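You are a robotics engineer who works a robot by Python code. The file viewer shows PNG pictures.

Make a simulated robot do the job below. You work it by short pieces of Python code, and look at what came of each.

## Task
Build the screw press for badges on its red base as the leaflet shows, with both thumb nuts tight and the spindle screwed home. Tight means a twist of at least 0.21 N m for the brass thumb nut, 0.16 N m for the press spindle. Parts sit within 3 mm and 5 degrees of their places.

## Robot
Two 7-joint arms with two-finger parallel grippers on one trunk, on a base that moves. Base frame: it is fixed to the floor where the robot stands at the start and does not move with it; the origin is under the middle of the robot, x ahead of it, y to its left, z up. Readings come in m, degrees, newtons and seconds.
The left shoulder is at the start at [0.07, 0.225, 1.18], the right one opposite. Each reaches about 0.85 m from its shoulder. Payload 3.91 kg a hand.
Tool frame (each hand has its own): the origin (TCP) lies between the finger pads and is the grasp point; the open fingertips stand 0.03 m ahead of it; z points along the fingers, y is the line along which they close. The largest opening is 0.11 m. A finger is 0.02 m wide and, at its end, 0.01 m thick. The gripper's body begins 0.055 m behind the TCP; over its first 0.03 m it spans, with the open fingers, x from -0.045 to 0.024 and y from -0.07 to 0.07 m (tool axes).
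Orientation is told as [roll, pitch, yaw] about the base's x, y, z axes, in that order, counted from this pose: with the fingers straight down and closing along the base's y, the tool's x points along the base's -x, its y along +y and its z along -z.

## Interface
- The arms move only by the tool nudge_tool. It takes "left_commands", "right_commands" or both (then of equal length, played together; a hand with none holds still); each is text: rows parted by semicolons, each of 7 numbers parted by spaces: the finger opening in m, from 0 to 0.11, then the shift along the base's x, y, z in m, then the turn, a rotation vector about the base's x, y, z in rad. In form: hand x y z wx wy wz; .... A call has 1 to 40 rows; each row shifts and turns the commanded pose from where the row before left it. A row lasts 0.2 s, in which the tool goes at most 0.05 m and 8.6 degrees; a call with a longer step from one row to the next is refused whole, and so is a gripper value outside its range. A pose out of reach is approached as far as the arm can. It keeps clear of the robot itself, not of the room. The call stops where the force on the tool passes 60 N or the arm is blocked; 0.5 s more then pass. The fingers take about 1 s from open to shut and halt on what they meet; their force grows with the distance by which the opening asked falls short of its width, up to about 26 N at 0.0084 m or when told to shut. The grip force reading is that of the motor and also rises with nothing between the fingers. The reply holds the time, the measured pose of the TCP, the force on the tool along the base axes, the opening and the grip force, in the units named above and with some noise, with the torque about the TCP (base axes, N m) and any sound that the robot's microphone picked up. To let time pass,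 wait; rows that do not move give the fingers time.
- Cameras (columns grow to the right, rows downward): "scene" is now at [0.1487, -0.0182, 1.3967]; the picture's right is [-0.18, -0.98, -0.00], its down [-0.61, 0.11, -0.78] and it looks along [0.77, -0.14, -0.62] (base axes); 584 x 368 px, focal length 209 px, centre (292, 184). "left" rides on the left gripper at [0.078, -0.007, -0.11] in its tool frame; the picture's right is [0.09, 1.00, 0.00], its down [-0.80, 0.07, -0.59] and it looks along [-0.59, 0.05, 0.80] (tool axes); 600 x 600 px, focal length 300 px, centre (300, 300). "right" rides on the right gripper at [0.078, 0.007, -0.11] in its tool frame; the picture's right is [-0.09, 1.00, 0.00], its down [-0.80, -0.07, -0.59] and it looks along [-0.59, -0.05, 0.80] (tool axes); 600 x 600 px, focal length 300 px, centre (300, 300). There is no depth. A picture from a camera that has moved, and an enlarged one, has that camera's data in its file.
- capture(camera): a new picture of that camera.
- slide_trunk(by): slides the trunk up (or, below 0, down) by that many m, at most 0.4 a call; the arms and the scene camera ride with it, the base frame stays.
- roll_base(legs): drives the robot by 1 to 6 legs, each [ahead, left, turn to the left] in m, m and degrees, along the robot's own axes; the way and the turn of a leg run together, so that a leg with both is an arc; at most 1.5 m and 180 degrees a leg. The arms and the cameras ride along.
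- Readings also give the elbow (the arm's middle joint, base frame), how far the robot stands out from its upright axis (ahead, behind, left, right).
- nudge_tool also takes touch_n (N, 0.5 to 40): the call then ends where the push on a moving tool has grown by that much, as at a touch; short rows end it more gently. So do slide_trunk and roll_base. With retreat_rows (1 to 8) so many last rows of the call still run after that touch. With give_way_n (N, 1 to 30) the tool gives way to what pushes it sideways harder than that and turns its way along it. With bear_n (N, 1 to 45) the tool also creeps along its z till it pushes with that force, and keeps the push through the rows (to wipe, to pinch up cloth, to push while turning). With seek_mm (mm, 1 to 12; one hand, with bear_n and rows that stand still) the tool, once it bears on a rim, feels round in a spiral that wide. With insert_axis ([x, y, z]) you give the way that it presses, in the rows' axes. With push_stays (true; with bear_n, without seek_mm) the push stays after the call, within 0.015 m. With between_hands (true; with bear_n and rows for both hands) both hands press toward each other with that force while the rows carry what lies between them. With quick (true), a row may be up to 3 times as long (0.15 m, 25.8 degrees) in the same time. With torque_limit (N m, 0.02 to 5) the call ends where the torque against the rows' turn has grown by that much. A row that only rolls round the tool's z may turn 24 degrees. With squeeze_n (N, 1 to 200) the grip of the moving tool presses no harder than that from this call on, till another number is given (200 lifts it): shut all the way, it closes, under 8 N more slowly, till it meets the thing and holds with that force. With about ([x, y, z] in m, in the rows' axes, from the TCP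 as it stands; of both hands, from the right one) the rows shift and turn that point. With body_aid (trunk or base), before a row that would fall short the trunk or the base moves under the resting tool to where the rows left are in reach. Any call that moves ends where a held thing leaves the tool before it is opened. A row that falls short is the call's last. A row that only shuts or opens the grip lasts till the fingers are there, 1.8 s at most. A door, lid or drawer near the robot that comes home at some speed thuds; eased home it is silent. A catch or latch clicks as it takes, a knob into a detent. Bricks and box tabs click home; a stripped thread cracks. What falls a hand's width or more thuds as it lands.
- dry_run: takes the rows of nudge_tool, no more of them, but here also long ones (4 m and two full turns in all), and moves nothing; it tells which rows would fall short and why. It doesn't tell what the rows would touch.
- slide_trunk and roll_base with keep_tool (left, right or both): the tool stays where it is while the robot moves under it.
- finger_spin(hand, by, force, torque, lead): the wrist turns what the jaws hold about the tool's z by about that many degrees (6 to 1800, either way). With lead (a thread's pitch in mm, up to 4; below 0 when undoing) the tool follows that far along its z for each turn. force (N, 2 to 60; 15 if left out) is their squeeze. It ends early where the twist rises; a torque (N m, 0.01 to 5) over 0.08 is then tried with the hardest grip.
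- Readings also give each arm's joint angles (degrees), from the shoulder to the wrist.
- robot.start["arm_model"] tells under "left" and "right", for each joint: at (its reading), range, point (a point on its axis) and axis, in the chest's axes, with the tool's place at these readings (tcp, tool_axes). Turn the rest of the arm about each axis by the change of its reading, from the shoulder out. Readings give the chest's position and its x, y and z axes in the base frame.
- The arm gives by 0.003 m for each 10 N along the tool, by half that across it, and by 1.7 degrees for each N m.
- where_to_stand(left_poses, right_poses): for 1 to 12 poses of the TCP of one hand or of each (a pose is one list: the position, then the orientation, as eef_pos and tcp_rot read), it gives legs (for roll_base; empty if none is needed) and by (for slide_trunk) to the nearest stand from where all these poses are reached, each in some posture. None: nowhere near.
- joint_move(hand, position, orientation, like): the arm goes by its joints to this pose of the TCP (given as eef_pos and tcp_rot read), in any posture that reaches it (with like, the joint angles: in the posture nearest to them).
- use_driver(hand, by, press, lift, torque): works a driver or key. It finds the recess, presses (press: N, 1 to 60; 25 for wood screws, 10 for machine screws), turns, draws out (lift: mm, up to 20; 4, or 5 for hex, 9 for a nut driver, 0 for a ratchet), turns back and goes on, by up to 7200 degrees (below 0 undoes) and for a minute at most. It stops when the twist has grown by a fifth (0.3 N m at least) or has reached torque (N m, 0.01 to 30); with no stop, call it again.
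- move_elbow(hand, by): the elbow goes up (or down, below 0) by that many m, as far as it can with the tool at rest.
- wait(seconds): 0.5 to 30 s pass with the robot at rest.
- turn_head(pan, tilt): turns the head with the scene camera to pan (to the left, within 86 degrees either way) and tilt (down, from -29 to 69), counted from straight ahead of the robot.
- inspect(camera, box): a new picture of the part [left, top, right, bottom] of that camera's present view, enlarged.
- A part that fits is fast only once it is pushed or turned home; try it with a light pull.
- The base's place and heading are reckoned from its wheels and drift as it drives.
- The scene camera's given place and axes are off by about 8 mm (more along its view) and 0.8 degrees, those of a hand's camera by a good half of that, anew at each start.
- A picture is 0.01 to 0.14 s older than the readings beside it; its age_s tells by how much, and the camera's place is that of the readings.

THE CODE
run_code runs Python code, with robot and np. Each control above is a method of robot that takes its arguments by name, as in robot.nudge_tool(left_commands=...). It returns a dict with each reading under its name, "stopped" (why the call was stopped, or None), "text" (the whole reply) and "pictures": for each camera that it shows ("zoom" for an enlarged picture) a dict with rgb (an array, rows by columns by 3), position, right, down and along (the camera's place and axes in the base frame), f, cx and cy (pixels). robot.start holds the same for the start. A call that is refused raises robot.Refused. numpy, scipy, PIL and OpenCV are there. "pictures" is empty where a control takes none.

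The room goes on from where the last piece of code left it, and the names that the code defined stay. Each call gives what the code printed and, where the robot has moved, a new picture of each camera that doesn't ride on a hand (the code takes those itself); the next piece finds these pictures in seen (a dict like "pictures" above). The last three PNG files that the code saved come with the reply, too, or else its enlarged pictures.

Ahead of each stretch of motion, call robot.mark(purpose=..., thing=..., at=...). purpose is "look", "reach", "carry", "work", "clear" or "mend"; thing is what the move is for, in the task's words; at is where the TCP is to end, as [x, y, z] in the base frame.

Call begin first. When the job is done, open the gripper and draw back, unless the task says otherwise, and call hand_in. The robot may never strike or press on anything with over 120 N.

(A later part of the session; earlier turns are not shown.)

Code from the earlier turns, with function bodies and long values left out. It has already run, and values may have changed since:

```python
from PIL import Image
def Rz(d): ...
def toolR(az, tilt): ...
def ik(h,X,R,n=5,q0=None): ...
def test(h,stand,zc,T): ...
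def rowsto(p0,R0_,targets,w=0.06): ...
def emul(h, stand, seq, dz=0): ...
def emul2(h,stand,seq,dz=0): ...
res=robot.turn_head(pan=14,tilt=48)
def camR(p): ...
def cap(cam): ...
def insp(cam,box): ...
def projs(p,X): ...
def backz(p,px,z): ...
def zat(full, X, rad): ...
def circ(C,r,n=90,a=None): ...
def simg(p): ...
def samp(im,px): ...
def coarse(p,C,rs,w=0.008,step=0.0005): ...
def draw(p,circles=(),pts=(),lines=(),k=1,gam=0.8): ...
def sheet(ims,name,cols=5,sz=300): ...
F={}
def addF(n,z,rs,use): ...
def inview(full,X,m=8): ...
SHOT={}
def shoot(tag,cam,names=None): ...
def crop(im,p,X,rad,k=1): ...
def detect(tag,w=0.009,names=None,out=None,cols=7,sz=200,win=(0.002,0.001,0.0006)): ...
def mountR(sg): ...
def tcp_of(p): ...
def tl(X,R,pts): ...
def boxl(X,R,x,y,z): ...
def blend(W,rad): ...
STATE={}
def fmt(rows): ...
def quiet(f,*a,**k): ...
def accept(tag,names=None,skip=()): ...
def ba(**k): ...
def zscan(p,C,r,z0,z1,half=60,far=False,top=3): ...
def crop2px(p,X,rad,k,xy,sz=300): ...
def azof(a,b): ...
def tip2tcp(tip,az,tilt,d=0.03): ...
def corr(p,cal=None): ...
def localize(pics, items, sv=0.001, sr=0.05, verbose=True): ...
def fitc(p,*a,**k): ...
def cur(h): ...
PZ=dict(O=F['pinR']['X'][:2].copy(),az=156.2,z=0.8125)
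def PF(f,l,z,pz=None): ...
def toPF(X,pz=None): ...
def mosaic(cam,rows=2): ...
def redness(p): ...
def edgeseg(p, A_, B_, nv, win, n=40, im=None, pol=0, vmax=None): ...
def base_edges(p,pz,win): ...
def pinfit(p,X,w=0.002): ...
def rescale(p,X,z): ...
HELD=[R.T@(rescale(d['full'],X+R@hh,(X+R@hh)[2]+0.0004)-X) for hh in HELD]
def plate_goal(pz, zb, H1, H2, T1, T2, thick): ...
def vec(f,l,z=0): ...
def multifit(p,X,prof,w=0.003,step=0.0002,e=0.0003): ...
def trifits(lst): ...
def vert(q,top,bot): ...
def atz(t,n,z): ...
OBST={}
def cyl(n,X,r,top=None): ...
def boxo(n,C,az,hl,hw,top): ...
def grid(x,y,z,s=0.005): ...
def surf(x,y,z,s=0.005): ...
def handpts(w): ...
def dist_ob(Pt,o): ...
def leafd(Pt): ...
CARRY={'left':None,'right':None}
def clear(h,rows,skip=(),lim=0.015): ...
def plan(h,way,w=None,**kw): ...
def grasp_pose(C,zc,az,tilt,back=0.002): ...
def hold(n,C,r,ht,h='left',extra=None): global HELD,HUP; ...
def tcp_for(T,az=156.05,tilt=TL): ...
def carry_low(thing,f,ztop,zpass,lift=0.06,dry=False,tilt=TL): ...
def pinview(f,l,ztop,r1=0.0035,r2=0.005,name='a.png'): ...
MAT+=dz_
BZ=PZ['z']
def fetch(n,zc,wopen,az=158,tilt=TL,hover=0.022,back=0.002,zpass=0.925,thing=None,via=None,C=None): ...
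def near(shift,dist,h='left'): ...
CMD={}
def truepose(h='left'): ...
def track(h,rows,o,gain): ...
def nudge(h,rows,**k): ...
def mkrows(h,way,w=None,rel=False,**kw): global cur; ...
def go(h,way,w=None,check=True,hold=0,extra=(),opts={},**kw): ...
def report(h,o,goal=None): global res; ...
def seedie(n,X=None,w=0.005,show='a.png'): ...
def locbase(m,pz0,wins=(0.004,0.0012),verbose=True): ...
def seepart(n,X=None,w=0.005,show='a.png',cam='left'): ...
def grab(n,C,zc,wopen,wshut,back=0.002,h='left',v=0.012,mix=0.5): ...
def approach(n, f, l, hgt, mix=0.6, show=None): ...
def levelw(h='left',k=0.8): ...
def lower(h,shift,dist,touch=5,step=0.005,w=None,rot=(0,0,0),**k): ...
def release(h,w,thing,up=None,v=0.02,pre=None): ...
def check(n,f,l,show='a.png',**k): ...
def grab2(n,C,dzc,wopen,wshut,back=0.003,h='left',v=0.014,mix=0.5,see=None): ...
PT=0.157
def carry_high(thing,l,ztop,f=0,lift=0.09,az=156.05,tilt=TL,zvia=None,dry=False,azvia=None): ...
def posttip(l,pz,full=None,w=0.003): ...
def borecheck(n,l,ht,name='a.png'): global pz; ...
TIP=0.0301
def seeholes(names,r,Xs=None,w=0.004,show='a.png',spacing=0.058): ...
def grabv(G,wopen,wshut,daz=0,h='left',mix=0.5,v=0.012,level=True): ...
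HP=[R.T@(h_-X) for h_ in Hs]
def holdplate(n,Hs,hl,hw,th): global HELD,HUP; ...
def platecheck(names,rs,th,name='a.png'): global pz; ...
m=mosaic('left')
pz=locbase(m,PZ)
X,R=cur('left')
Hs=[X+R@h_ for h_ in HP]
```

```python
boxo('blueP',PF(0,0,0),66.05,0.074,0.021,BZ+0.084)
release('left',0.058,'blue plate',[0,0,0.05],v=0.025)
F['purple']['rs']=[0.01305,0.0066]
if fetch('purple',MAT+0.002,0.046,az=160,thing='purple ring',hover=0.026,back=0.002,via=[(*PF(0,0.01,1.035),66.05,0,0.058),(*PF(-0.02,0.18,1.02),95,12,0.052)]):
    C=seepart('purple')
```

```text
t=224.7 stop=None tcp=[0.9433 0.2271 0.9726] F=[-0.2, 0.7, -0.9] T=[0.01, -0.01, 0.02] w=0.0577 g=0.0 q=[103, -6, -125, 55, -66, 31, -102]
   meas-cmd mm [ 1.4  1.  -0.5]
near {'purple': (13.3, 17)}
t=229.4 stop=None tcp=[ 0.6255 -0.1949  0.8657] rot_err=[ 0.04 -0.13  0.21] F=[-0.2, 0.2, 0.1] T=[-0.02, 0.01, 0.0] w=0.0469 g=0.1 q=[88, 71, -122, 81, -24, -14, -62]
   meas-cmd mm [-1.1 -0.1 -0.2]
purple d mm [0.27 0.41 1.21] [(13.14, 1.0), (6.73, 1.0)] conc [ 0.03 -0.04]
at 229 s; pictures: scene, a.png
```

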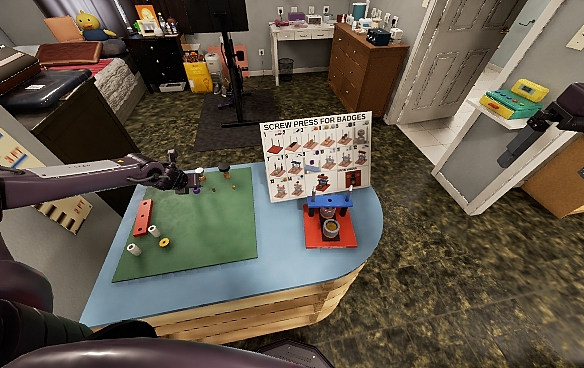

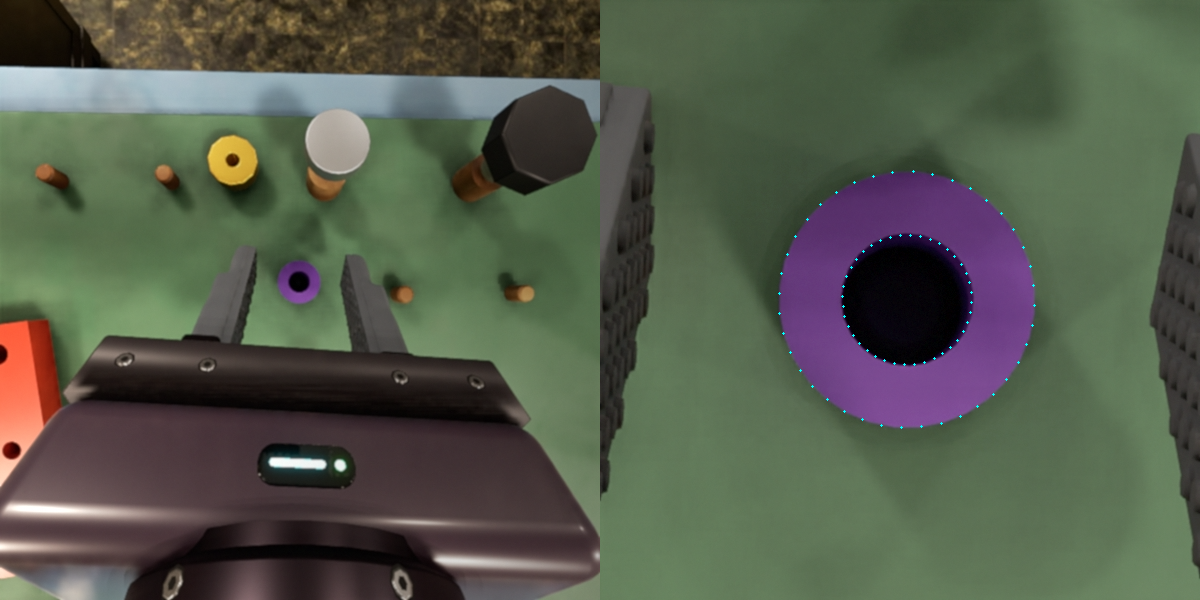

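```python
grab('purple',C,C[2]-0.018+0.003,0.046,0.014,back=0.002)
C=seepart('purple',show='b.png');hold('purple',C,0.013,0.018)
if res['left_width']>0.022:
    carry_low('purple ring',0,BZ+0.084+0.010+0.018,BZ+0.084+0.022+0.018,lift=0.07)
    e=approach('purple',0,0.0003,0.084+0.018+0.003,show='a.png',mix=0.4)
```

```text
near {'mat': (3.7, 3)} asked [  0.9   0.5 -24. ]
t=231.6 stop=None tcp=[ 0.6268 -0.1934  0.8404] F=[0.5, 0.0, 0.1] T=[0.03, 0.0, -0.03] w=0.0247 g=26.6 q=[84, 68, -123, 78, -21, -13, -61]
   meas-cmd mm [-0.6  0.7 -1.2]
   went [  1.2   1.4 -25.3] vs grasp [-0.2  0.9 -1.3]
purple d mm [0.6  1.25 1.  ] [(13.13, 0.87), (6.77, 0.94)] conc [0.   0.03]
held [-0.25  0.14 17.93]
near {'mat': (4.7, 0), 'blueP': (8.7, 21)}
t=237.2 stop=None tcp=[0.9528 0.2211 0.9425] rot_err=[-0.1   0.28  0.17] F=[0.0, 0.7, -0.5] T=[0.01, -0.04, 0.0] w=0.0247 g=26.4 q=[102, -3, -122, 81, -66, -20, 11]
   meas-cmd mm [ 2.   0.5 -0.9]
base [ 0.83 -0.89 -1.09] az 155.87
purple d mm [ 0.05 -0.01 -0.15] [(13.04, 0.86), (6.63, 0.71)] conc [0.1  0.01]
part vs target f,l,height over base (mm) [ -2.54  -0.7  112.06] lean deg [-0.49 -0.33]
   eef-true [ 0.4  0.7 -0.3] cam-true [-0.4  1.2 -1.1] true [0.9532 0.2199 0.9436]
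   cmd-true [-2.4  0.6 -0.2]
t=238.1 stop=None tcp=[0.951  0.2203 0.9349] F=[0.3, 0.4, 0.4] T=[0.01, 0.0, 0.03] w=0.0247 g=25.5 q=[101, -3, -123, 80, -65, -20, 11]
   meas-cmd mm [ 1.5 -0.4 -1.2]
base [ 0.56 -0.22 -0.78] az 155.91
purple d mm [ 0.1  -0.09  0.38] [(13.08, 0.83), (6.73, 1.0)] conc [0.01 0.03]
part vs target f,l,height over base (mm) [ -1.1    0.15 104.66] lean deg [-0.38 -0.34]
   eef-true [ 0.2  0.2 -0.4] cam-true [-0.4  0.4 -0.8] true [0.9514 0.2198 0.9357]
   cmd-true [-1.9  0.8  0.4]
at 238 s; pictures: scene, b.png, a.png
```

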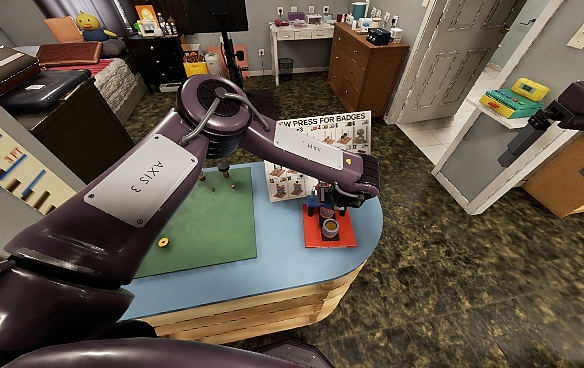

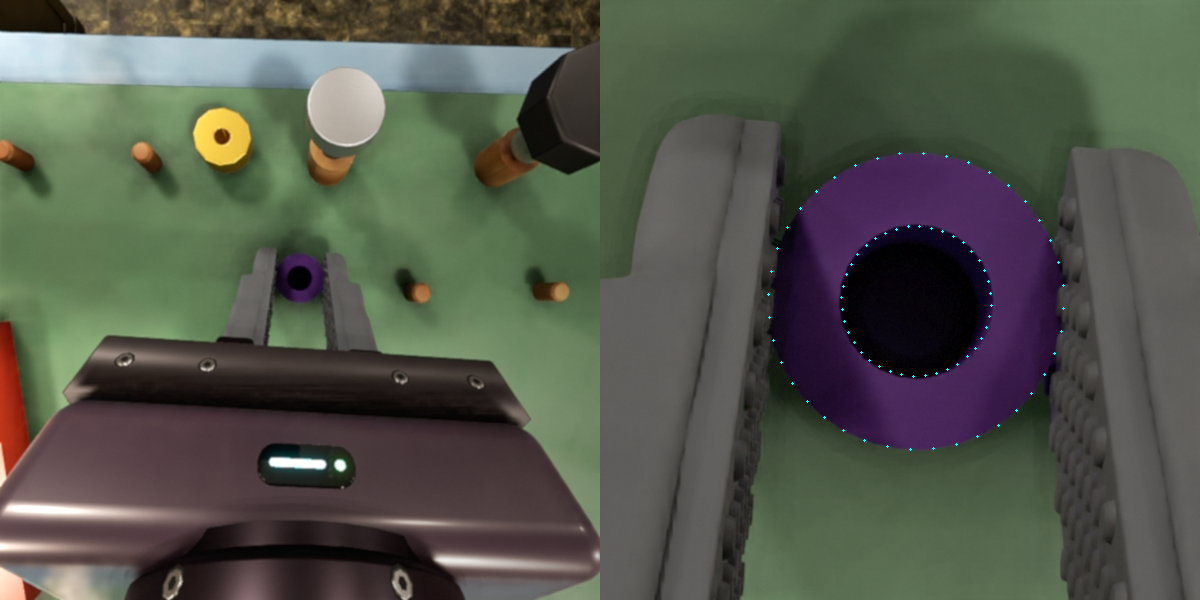

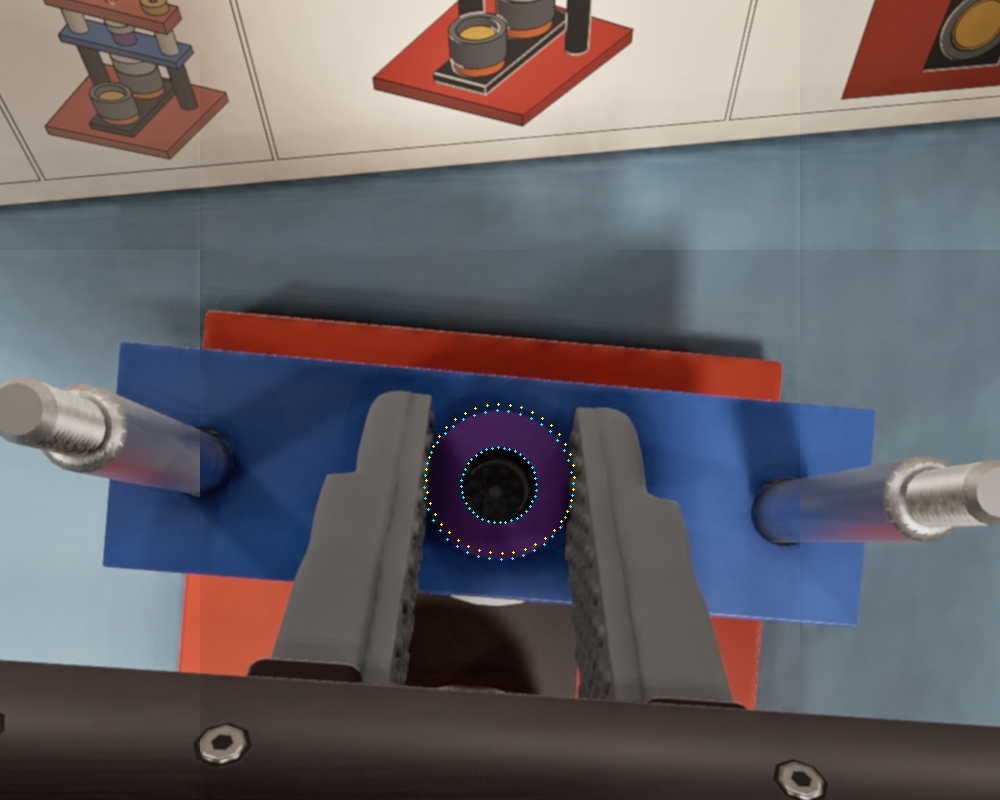

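```python
def locrect(m,pz,h,hl,hw,lr=(0.03,0.062),win=0.003,f0=0,l0=0):
    a=np.radians(pz['az']);ef=np.array([np.cos(a),np.sin(a),0]);el=np.array([-np.sin(a),np.cos(a),0]);z=pz['z']+h;out={}
    for k,A_,B_,nv,i in (('b1',(hw,lr[0]),(hw,lr[1]),ef,0),('b2',(hw,-lr[0]),(hw,-lr[1]),ef,0),('f1',(-hw,0.045),(-hw,hl-0.003),-ef,0),('f2',(-hw,-0.045),(-hw,-hl+0.003),-ef,0),('l',(-hw+0.003,hl),(hw-0.003,hl),el,1),('r',(-hw+0.003,-hl),(hw-0.003,-hl),-el,1)):
        E,ok,_,_=edgeseg(m,PF(*A_,z,pz),PF(*B_,z,pz),nv,win,40);out[k]=np.median([toPF(x,pz)[i] for x in E[ok]]) if ok.sum()>5 else np.nan
    c=np.array([(out['b1']+out['b2']+out['f1']+out['f2'])/4,(out['l']+out['r'])/2]);print({k:round(float(v)*1000,2) for k,v in out.items()},'centre',c*1000);return c
m=mosaic('left');pz=locbase(m,PZ);cb=locrect(m,pz,0.084,0.073,0.0215)
e=check('purple',cb[0],cb[1],None)
lower('left',vec(-e[0],-e[1]),e[2]-0.102+0.0012,touch=3,rot=levelw(),step=0.002)
m=mosaic('left');pz=locbase(m,PZ);cb=locrect(m,pz,0.084,0.073,0.0215);e=check('purple',cb[0],cb[1])
```

```text
base [ 0.55 -0.22 -0.77] az 155.92
{'b1': 22.24, 'b2': 21.78, 'f1': -21.92, 'f2': -22.29, 'l': 75.56, 'r': -74.93} centre [-0.0485  0.3123]
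base [ 0.55 -0.23 -0.78] az 155.91
purple d mm [ 0.1  -0.09  0.34] [(13.08, 0.84), (6.73, 1.0)] conc [0.   0.03]
part vs target f,l,height over base (mm) [ -1.04   0.15 104.62] lean deg [-0.38 -0.34]
   eef-true [ 0.2  0.2 -0.4] cam-true [-0.4  0.4 -0.8] true [0.9514 0.2198 0.9357]
t=239.1 stop=None tcp=[0.9489 0.2202 0.9335] F=[0.1, 0.3, 1.4] T=[-0.02, 0.0, 0.03] w=0.0247 g=26.7 q=[100, -3, -123, 80, -64, -20, 10]
   meas-cmd mm [-0.9 -0.4  1.2]
   moved mm [-2.1 -0.1 -1.4]
base [-0.07  0.31 -0.62] az 156.06
{'b1': 22.14, 'b2': 21.52, 'f1': -22.06, 'f2': -22.54, 'l': 75.36, 'r': -75.17} centre [-0.2343  0.0949]
base [-0.07  0.3  -0.63] az 156.04
purple d mm [ 0.11 -0.08  0.35] [(13.08, 0.84), (6.73, 0.96)] conc [-0.    0.02]
part vs target f,l,height over base (mm) [  1.57   0.65 102.97] lean deg [-0.    0.16]
   eef-true [ 0.4  0.3 -1.2] cam-true [-0.1 -0.3 -0.6] true [0.9489 0.2205 0.9341]
at 239 s; pictures: scene, a.png
```

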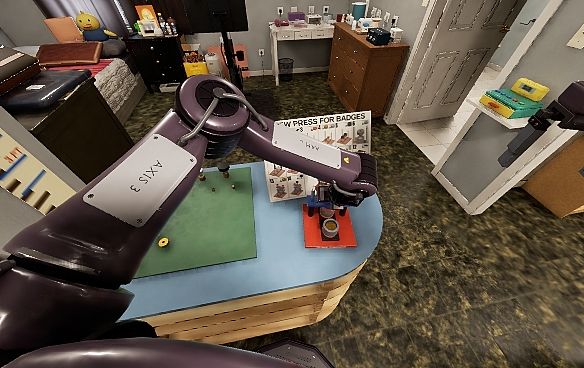

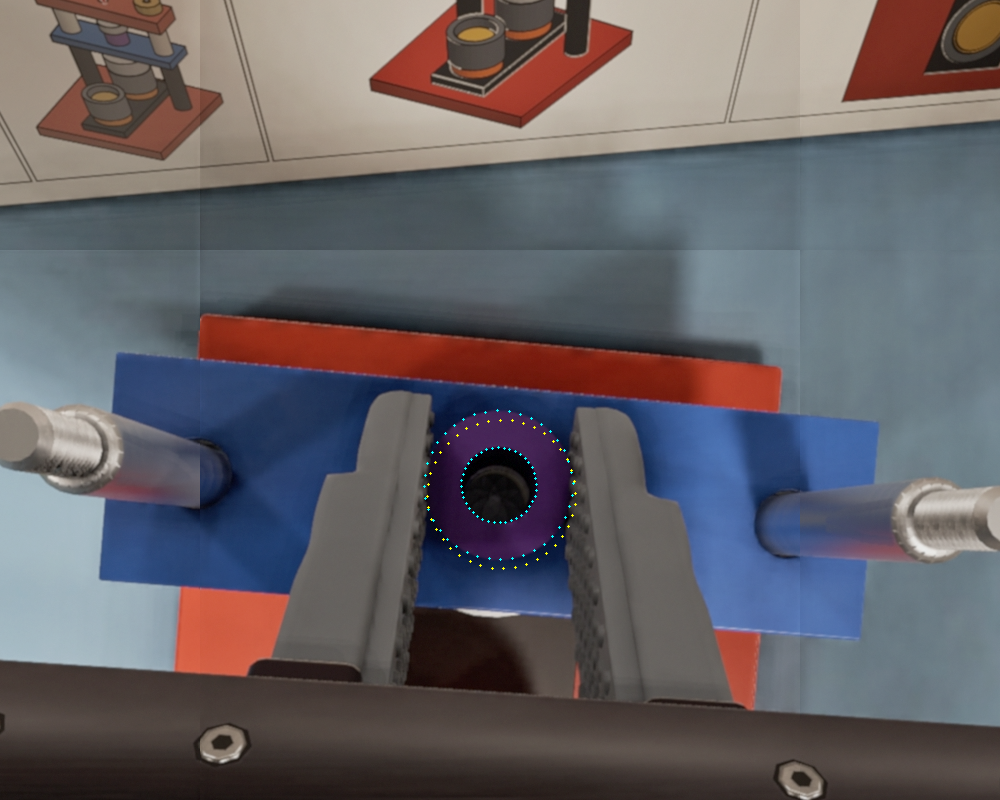

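```python
CMD['left'][0][:2]=truepose()[0][:2]
w=STATE['left'][2];nudge('left',[[w,*vec(-e[0]*0.85,-e[1]*0.85,0.0002),0,0,0],[w,0,0,0,0,0,0]])
m=mosaic('left');pz=locbase(m,PZ);cb=locrect(m,pz,0.084,0.075,0.022);e=check('purple',cb[0],cb[1])
```

```text
t=239.6 stop=None tcp=[0.949  0.2197 0.933 ] F=[-0.7, 0.1, 2.6] T=[-0.01, 0.1, -0.03] w=0.0247 g=26.3 q=[100, -3, -123, 80, -64, -20, 10]
   meas-cmd mm [-1.4 -0.8  0.5]
base [ 0.61  0.91 -1.17] az 156.06
{'b1': 21.96, 'b2': 21.32, 'f1': -22.23, 'f2': -22.83, 'l': 75.43, 'r': -75.27} centre [-0.444   0.0795]
base [ 0.62  0.87 -1.15] az 156.05
purple d mm [ 0.11 -0.09  0.37] [(13.08, 0.84), (6.73, 0.94)] conc [-0.    0.02]
part vs target f,l,height over base (mm) [  0.81   0.55 103.04] lean deg [-0.16  0.12]
   eef-true [ 0.7  0.4 -1.3] cam-true [-0.9 -0.5 -1.2] true [0.9499 0.2202 0.9341]
at 240 s; pictures: scene, a.png
```

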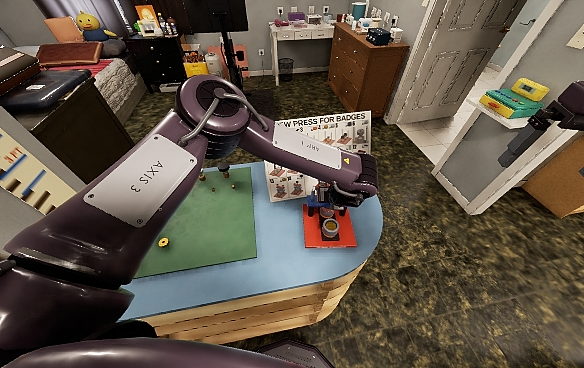

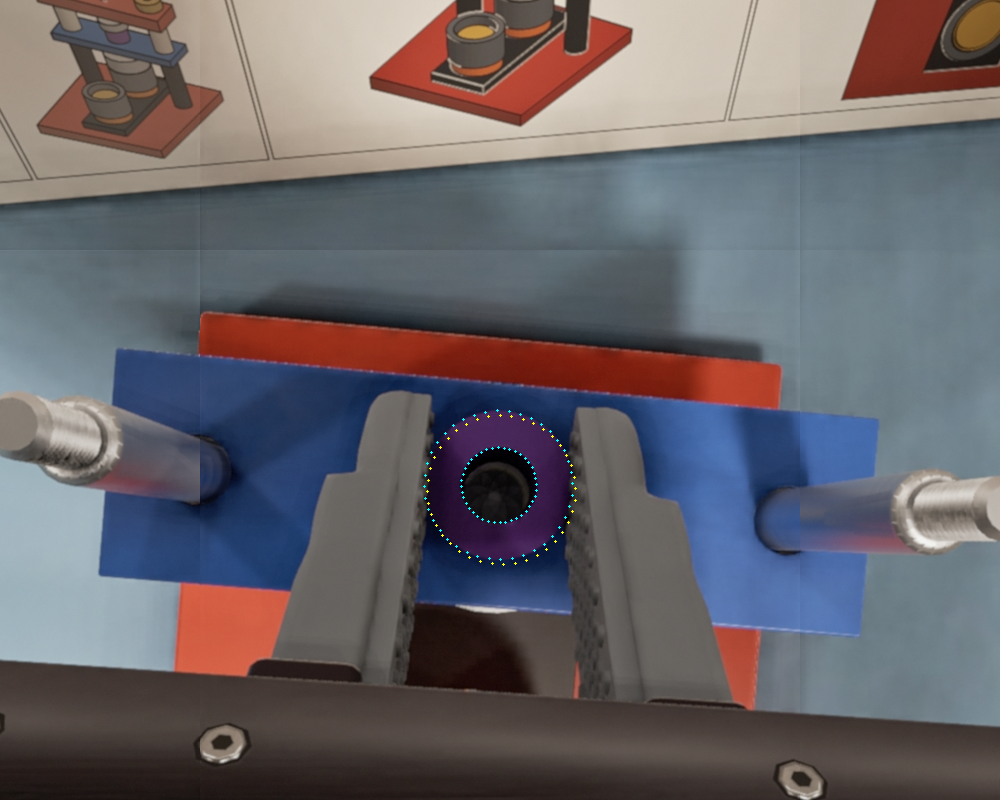

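```python
cyl('purpleP',PF(0,0,BZ+0.103),0.013)
release('left',0.040,'purple ring',vec(-0.012,0,0.028),pre=vec(-0.0003,-0.0004,0.0003))
F['ram']['rs']=[0.0158];F['ram']['win']=(0.0012,0.0007,0.0005)
zs=zat(cap('scene'),F['ram']['X']-[0,0,0.025],0.02)
if fetch('ram',F['ram']['X'][2]-0.015,0.050,az=162,thing='ram',hover=0.026,back=0.004,zpass=0.975):
    C=seepart('ram')
    ims=[]
    for p in (SHOT['L20']['ram'],zs):
        X0=F['ram']['X'];ims.append(crop(draw(p,[(X0,0.0158),(X0-[0,0,0.01],0.0158),(np.r_[X0[:2],MAT+0.02],0.006),(np.r_[X0[:2],MAT+0.02],0.0115),(np.r_[X0[:2],MAT],0.0115)],k=3),p,X0-[0,0,0.02],0.04,3))
    sheet(ims,'b.png',2,600)
```

```text
t=241.6 stop=None tcp=[0.9617 0.2151 0.9602] F=[-0.6, 0.1, -0.3] T=[-0.03, -0.01, 0.03] w=0.0395 g=0.2 q=[103, -2, -120, 84, -68, -19, 12]
   meas-cmd mm [-0.  -0.6 -0.5]
near {'ram': (13.7, 18)}
t=246.4 stop=None tcp=[ 0.5671 -0.1593  0.9047] rot_err=[-0.19  0.21 -0.06] F=[0.8, -0.8, 0.6] T=[-0.01, -0.04, -0.02] w=0.0496 g=0.1 q=[92, 60, -122, 68, -31, -8, -58]
   meas-cmd mm [-1.9  0.9  1.3]
ram d mm [-0.09 -0.76 -0.26] [(15.78, 1.0)] conc [0. 0.]
at 246 s; pictures: scene, a.png, b.png
```

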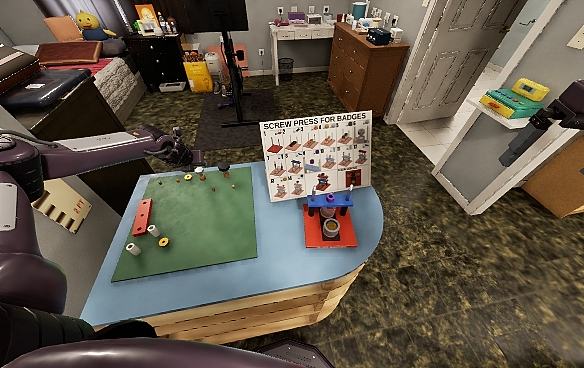

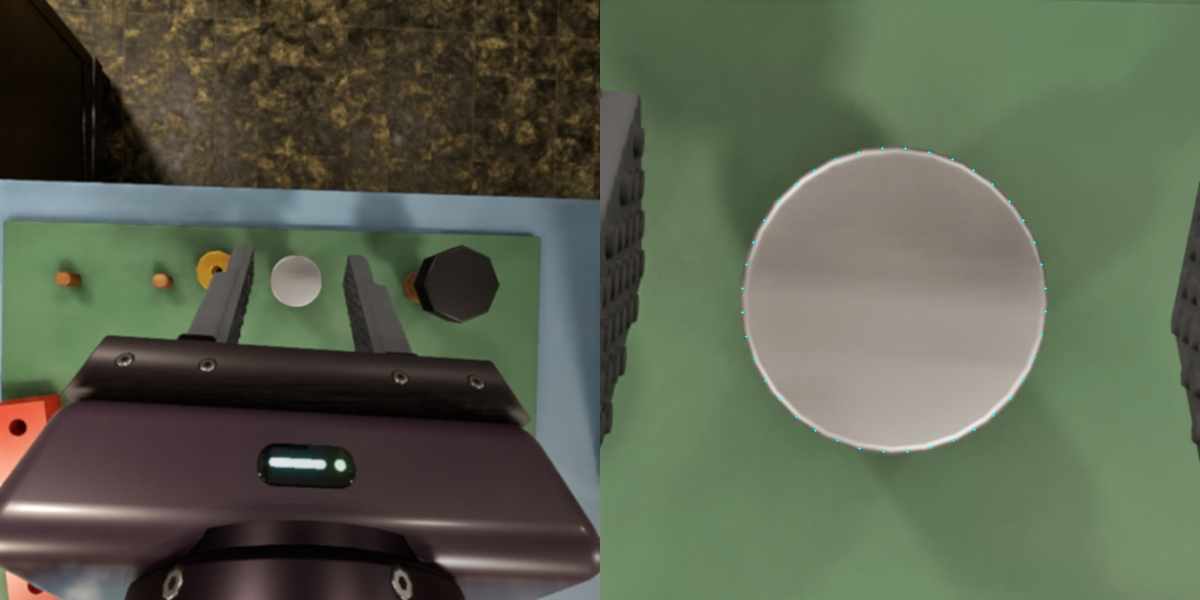

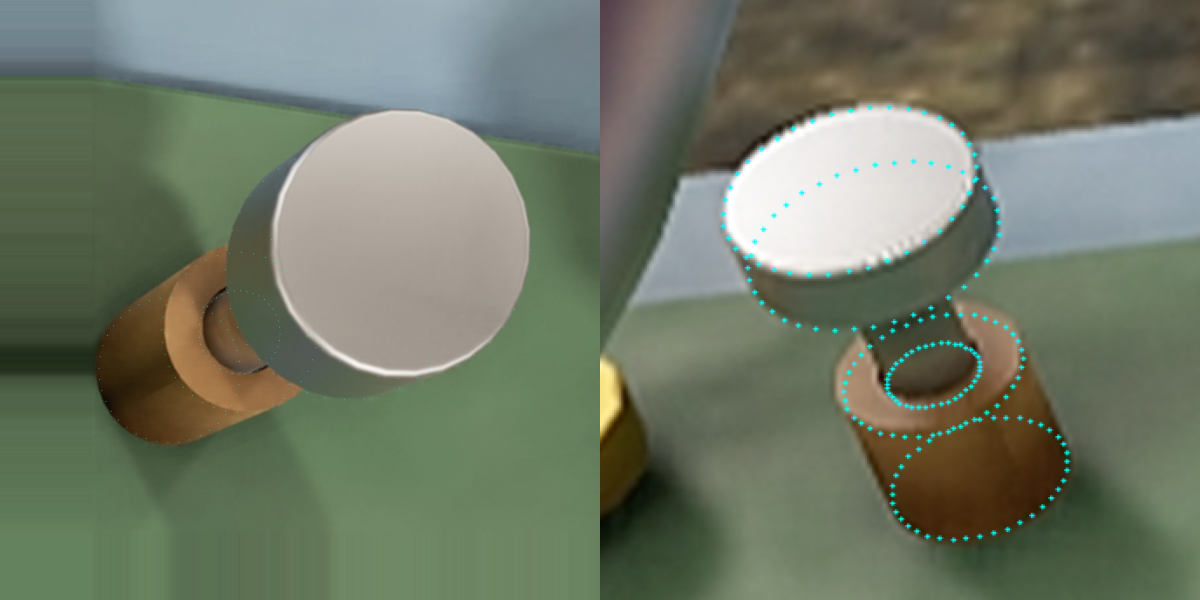

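```python
grab2('ram',C,0.015,0.050,0.020,back=0.004)
C=seepart('ram',show='b.png')
hold('ram',C,0.0158,0.010,extra=np.vstack([circ(C-[0,0,k],0.006,12) for k in(0.02,0.03,0.04,0.0544)]))
if res['left_width']>0.028:
    carry_low('ram',0,BZ+0.103+0.011+0.0544,BZ+0.103+0.024+0.0544,lift=0.085)
    m=mosaic('left');pz=locbase(m,PZ);cb=locrect(m,pz,0.084,0.075,0.022)
    e=approach('ram',0.0002,0.0002,0.103+0.0544+0.003,show='a.png',mix=0.4)
    zs=zat(cap('scene'),PF(0,0,BZ+0.115),0.02);zr=zat(cap('right'),PF(0,0,BZ+0.115),0.03);sheet([zs['rgb'],zr['rgb']],'c.png',2,600)
```

```text
near {}
t=247.6 stop=None tcp=[ 0.5696 -0.1602  0.8764] F=[-0.1, 0.3, -0.5] T=[-0.01, -0.01, -0.03] w=0.0496 g=0.1 q=[88, 59, -122, 65, -27, -7, -57]
   meas-cmd mm [-0.3  1.   0.3]
ram d mm [0.42 0.17 1.27] [(15.93, 0.98)] conc [0. 0.]
   left over [-0.   0.1  2.2]
t=249.1 stop=None tcp=[ 0.5698 -0.1616  0.8782] F=[-0.2, 0.3, 1.0] T=[-0.03, 0.02, -0.01] w=0.0307 g=25.9 q=[88, 59, -122, 65, -28, -7, -58]
   meas-cmd mm [-0.1 -0.4  0.3]
ram d mm [ 0.84 -1.55  1.23] [(15.92, 0.86)] conc [0. 0.]
held [ 0.99 -0.03 19.91]
near {'mat': (5.4, 0), 'purpleP': (11.3, 22)}
t=254.2 stop=None tcp=[0.9543 0.2231 1.0005] rot_err=[-0.21 -0.22 -0.15] F=[0.7, -0.4, -0.2] T=[0.01, 0.0, 0.02] w=0.0307 g=25.7 q=[111, -3, -122, 85, -66, -11, 13]
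   meas-cmd mm [ 1.5  3.1 -0.2]
base [ 1.51 -0.06 -2.28] az 155.96
{'b1': 21.9, 'b2': 21.52, 'f1': -22.64, 'f2': -20.89, 'l': 75.47, 'r': -75.35} centre [-0.029   0.0628]
base [ 1.53 -0.06 -2.39] az 155.96
ram d mm [ 0.   -0.09  1.23] [(15.92, 0.93)] conc [0. 0.]
part vs target f,l,height over base (mm) [ -1.98  -3.67 171.77] lean deg [0.4  0.02]
   eef-true [-1.   1.3 -1.8] cam-true [-1.4  0.7 -2.4] true [0.9557 0.2224 1.0029]
   cmd-true [-2.9 -2.4 -2.2]
t=255.9 stop=None tcp=[0.9513 0.2198 0.9897] F=[0.3, 0.3, -1.2] T=[0.0, -0.02, 0.03] w=0.0307 g=25.6 q=[110, -2, -123, 85, -66, -13, 13]
   meas-cmd mm [ 0.6  1.1 -0. ]
base [ 1.5  -0.59 -1.24] az 155.94
ram d mm [ 0.   -0.08  1.23] [(15.92, 0.91)] conc [0. 0.]
part vs target f,l,height over base (mm) [ -0.59   1.02 159.83] lean deg [0.41 0.05]
   eef-true [-1.   0.5 -1.3] cam-true [-1.1  1.2 -1.2] true [0.9525 0.2186 0.991 ]
   cmd-true [-1.7  0.  -1.2]
at 256 s; pictures: scene, b.png, a.png, c.png
```

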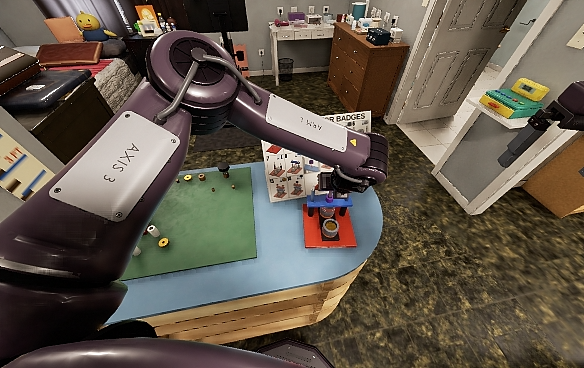

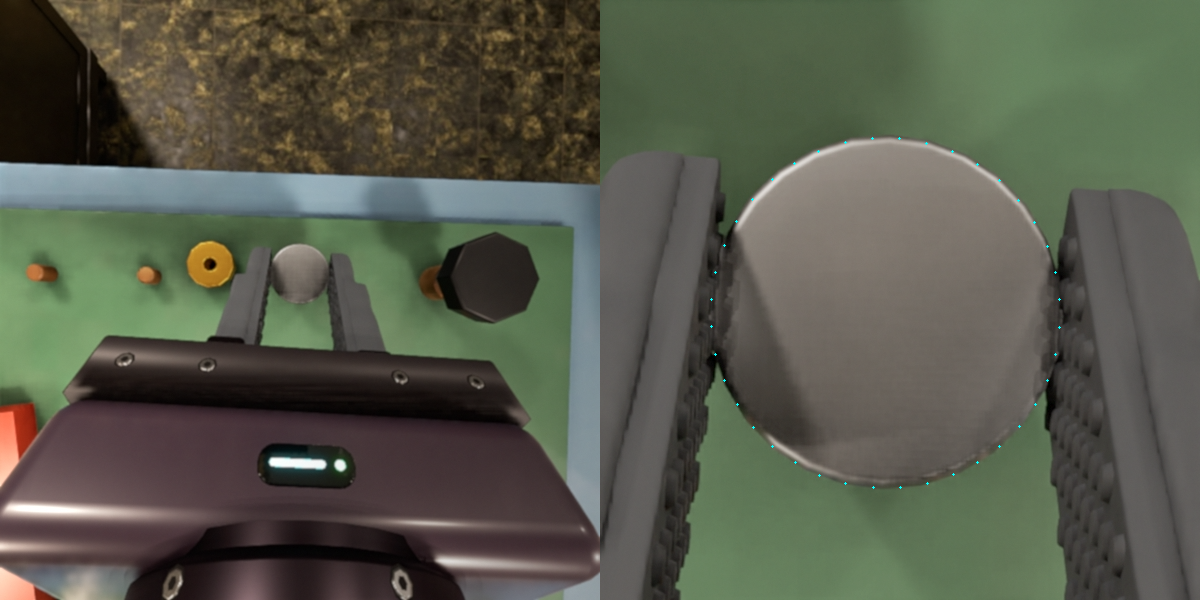

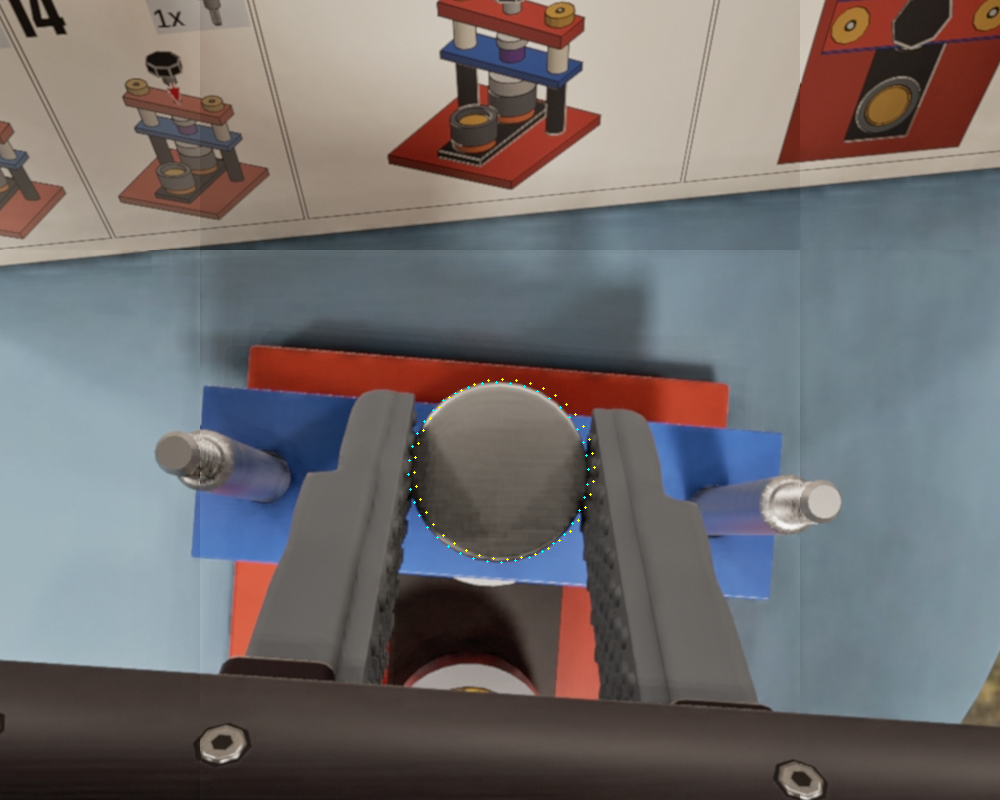

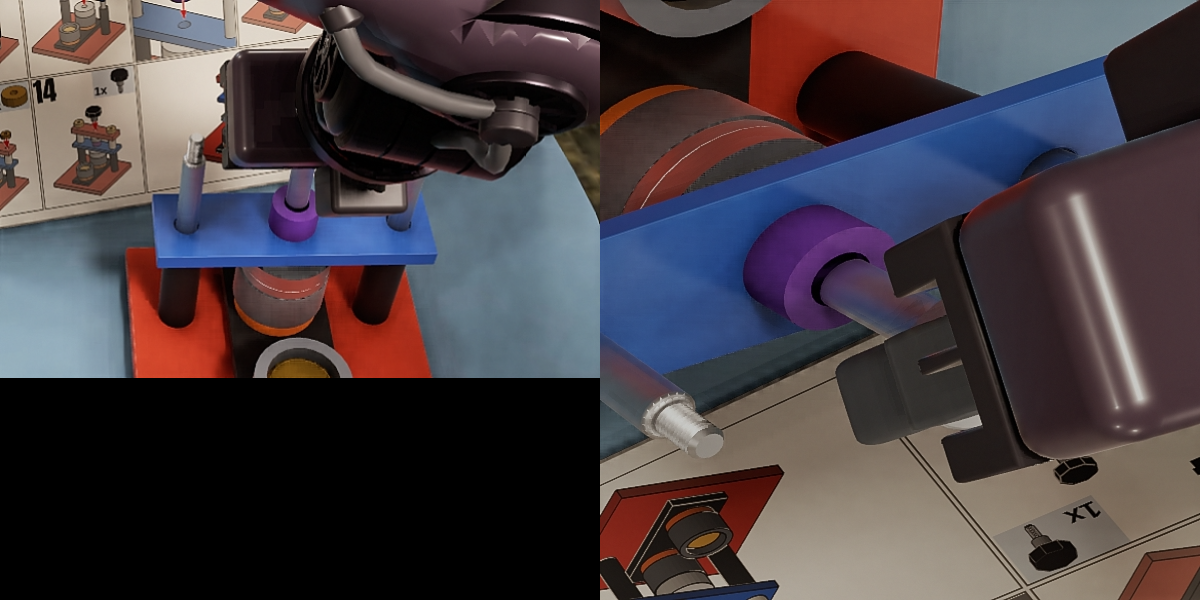

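```python
F['ram']['rs']=[0.0159]
lower('left',vec(0.0001,-0.0009),e[2]-0.113+0.002,touch=4,rot=levelw(),step=0.003)
e=check('ram',0,0)
zs=zat(cap('scene'),PF(0,0,BZ+0.10),0.02);zr=zat(cap('right'),PF(0,0,BZ+0.10),0.03);sheet([zs['rgb'],zr['rgb']],'c.png',2,600)
```

```text
t=260.2 stop=stopped in row 18 (left hand): the force on the tool changed tcp=[0.9515 0.2195 0.9455] F=[0.5, 0.5, -0.1] T=[0.02, -0.03, -0.02] w=0.0307 g=26.2 q=[104, -4, -126, 82, -63, -16, 13]
   meas-cmd mm [-0.7 -0.1  0. ]
   moved mm [  0.2  -0.3 -44.2]
base [ 0.11 -0.16  0.48] az 155.95
ram d mm [-0.05 -0.04  0.6 ] [(15.96, 0.86)] conc [0. 0.]
part vs target f,l,height over base (mm) [  0.87   1.05 113.34] lean deg [ 0.07 -0.07]
   eef-true [ 0.3  0.5 -0.9] cam-true [-0.   0.2  0.5] true [0.9515 0.2193 0.9451]
at 260 s; pictures: scene, a.png, c.png
```

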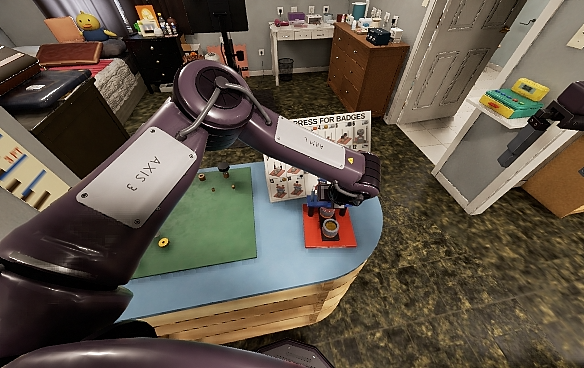

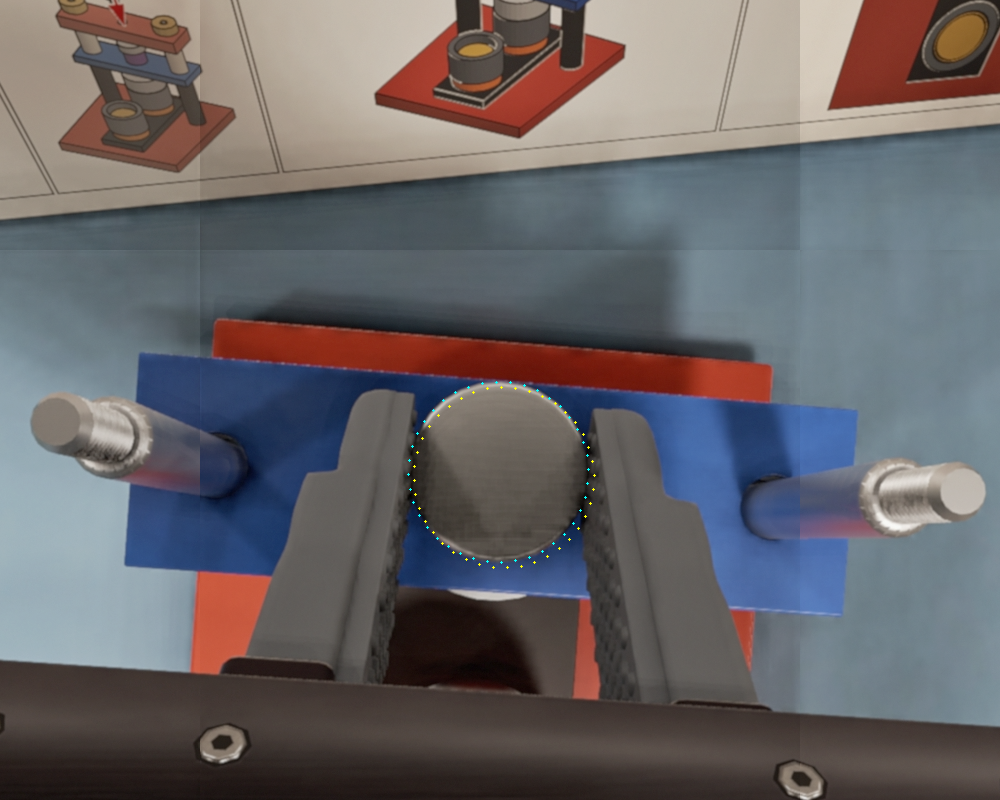

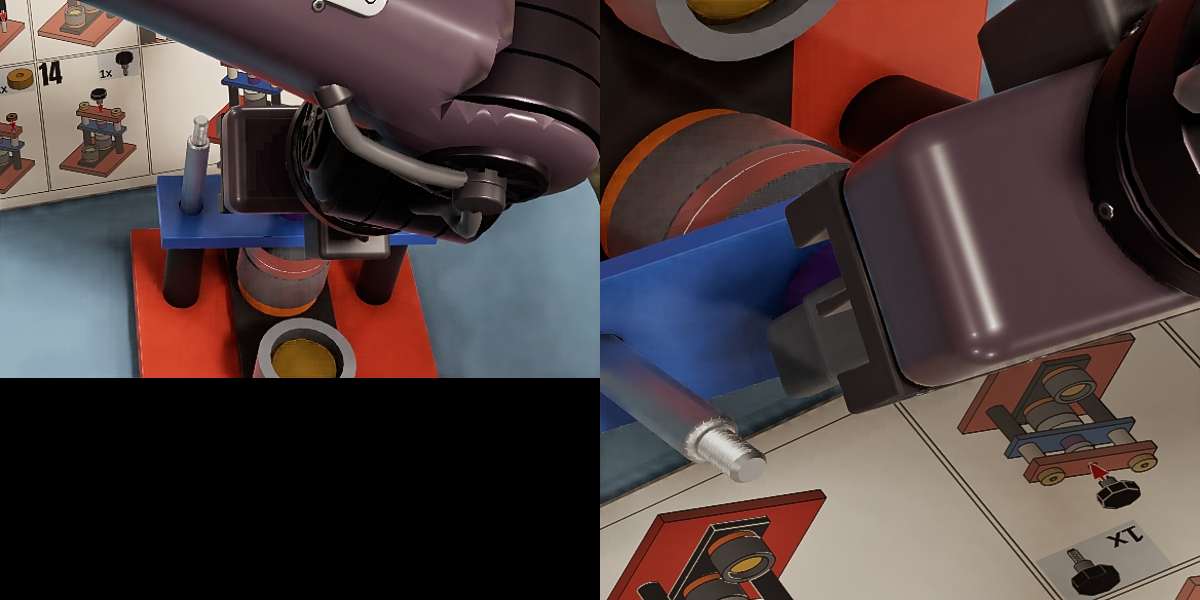

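```python
cyl('ramP',PF(0,0,BZ+0.113),0.016);cyl('holder2',F['ram']['X'],0.012,MAT+0.022)
release('left',0.046,'ram',vec(-0.012,0,0.028),pre=vec(-0.0005,-0.0006,0))
if fetch('w1',F['w1']['X'][2]-0.024,0.044,az=165,thing='white tube',hover=0.034,back=0.003,zpass=0.98):
    C=seepart('w1',show='b.png')
    d=shoot('L22','left',['red1','red2','red3','w2','nut1'])
    off=C-F['w1']['X']
    grab2('w1',C,0.024,0.044,0.010)
    C=seepart('w1');hold('w1',C,0.011,0.040)
```

```text
t=262.1 stop=None tcp=[0.9646 0.2129 0.9734] F=[0.3, -0.1, -1.0] T=[0.02, -0.01, 0.03] w=0.0456 g=0.1 q=[108, -3, -123, 86, -66, -15, 15]
   meas-cmd mm [ 0.6 -1.7 -0.1]
near {'w1': (14.0, 18)}
t=267.0 stop=None tcp=[ 0.7681 -0.346   0.8874] rot_err=[-0.09 -0.07 -0.1 ] F=[-0.4, 0.2, 0.8] T=[-0.01, -0.03, 0.01] w=0.0445 g=0.1 q=[98, 116, -127, 113, -27, -23, -84]
   meas-cmd mm [-1.8  0.6 -0.5]
w1 d mm [-0.47 -0.06  1.31] [(11.08, 1.0), (6.03, 0.68)] conc [-0.26  0.22]
near {'red': (3.2, 4)}
t=268.3 stop=None tcp=[ 0.7707 -0.3471  0.8549] F=[-0.4, 0.2, 0.4] T=[0.0, 0.01, -0.04] w=0.0445 g=0.1 q=[90, 109, -129, 109, -16, -21, -81]
   meas-cmd mm [ 0.2  0.  -0.6]
w1 d mm [ 0.81 -0.1   2.25] [(11.17, 0.91), (6.48, 0.97)] conc [ 0.07 -0.03]
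   left over [0.1 0.3 1.3]
t=269.4 stop=None tcp=[ 0.7706 -0.3463  0.8559] F=[0.5, -0.1, 0.3] T=[-0.02, 0.01, 0.02] w=0.0209 g=25.7 q=[90, 109, -130, 109, -15, -21, -81]
   meas-cmd mm [ 0.   0.5 -0.5]
w1 d mm [0.99 0.28 2.71] [(11.2, 0.89), (6.48, 0.92)] conc [ 0.07 -0.14]
held [ 5.67 -0.07 11.58]
at 269 s; pictures: scene, b.png, a.png
```

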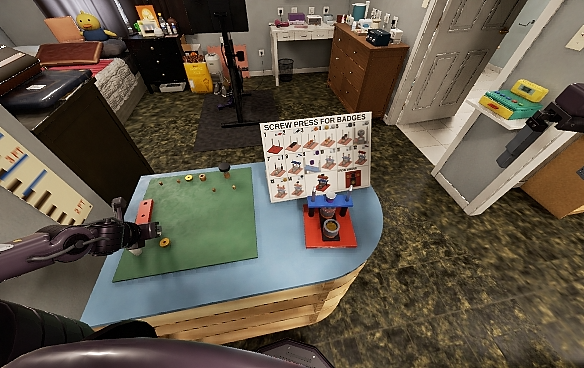

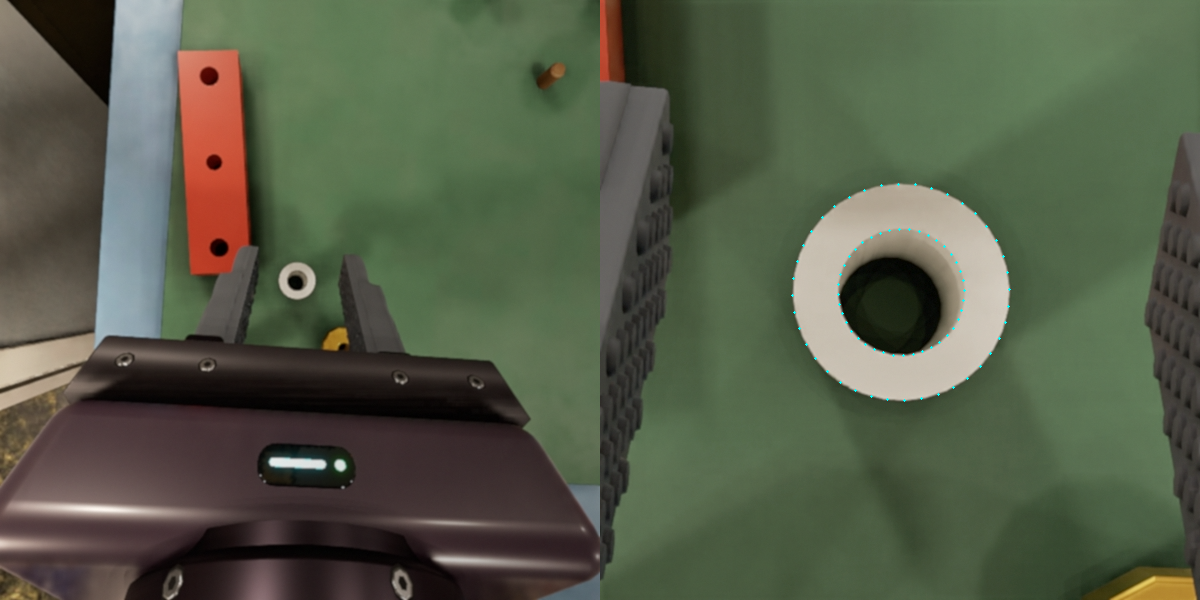

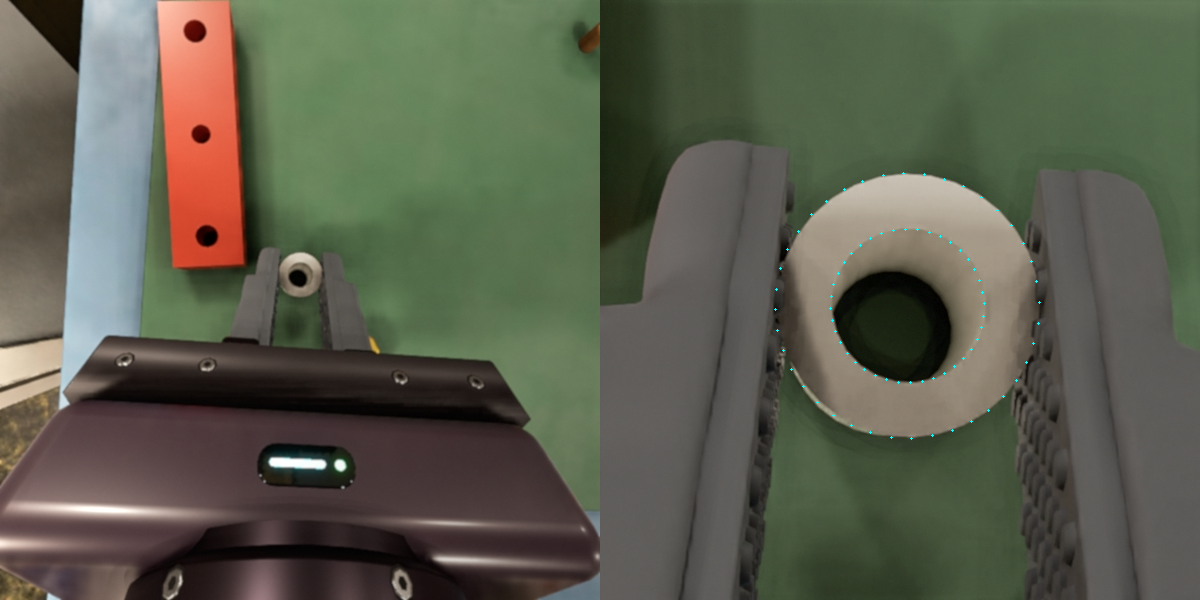

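```python
for n in('w1','w2'): F[n]['rs']=[0.0111,0.00645]
HELD=HELD-HUP*0.0013
carry_high('white tube',-0.058,BZ+PT+0.011+0.040)
def tubecheck(n,l,ht,name='a.png'):
    global pz
    m=mosaic('left');pz=locbase(m,PZ);X,R=cur('left');C=seepart(n,X+R@HELD,w=0.002,show=None);full=cap('left');B_=C-R@HUP*ht
    o,p=posttip(-l,pz,full);T_=PF(0,l,pz['z']+PT,pz);p2=zat(full,C,0.01)
    Image.fromarray(np.hstack([full['rgb'],draw(p2,[(C,0.0064),(B_,0.00645,(255,0,255)),(T_,0.0029,(255,255,0))],gam=0.7,k=2)[300:900,300:900]])).save(name)
    print('top',toPF(C,pz)*1000,'bottom',toPF(B_,pz)*1000,'other post',toPF(o['C'],pz)*1000,round(o['r']*1000,2),round(o['fr'],2),'cmd-true',toPF(np.r_[PZ['O'],0]+CMD['left'][0]-truepose()[0])*1000)
    return C,B_
C,B_=tubecheck('w1',-0.058,0.040)
```

```text
24 near {'red': (13.5, 0), 'postR': (11.7, 23), 'mat': (6.8, 0)}
t=275.3 stop=None tcp=[0.9733 0.2733 1.0327] rot_err=[-0.12  0.04  0.05] F=[-0.9, -0.1, -0.4] T=[-0.01, 0.0, 0.02] w=0.0209 g=26.0 q=[109, -10, -116, 71, -72, -9, 7]
   meas-cmd mm [-1.8 -0.1  0.6]
base [ 0.43  0.86 -0.42] az 155.94
w1 d mm [-0.15  0.26 -1.22] [(11.01, 0.82), (6.42, 0.91)] conc [-0.04  0.03]
top [   1.6315  -58.1906 1024.1837] bottom [  1.7097 -58.0336 984.1841] other post [ -1.1457  58.6491 973.3781] 3.01 0.98 cmd-true [-1.1913  0.0842 -0.9996]
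at 275 s; pictures: scene, a.png
```

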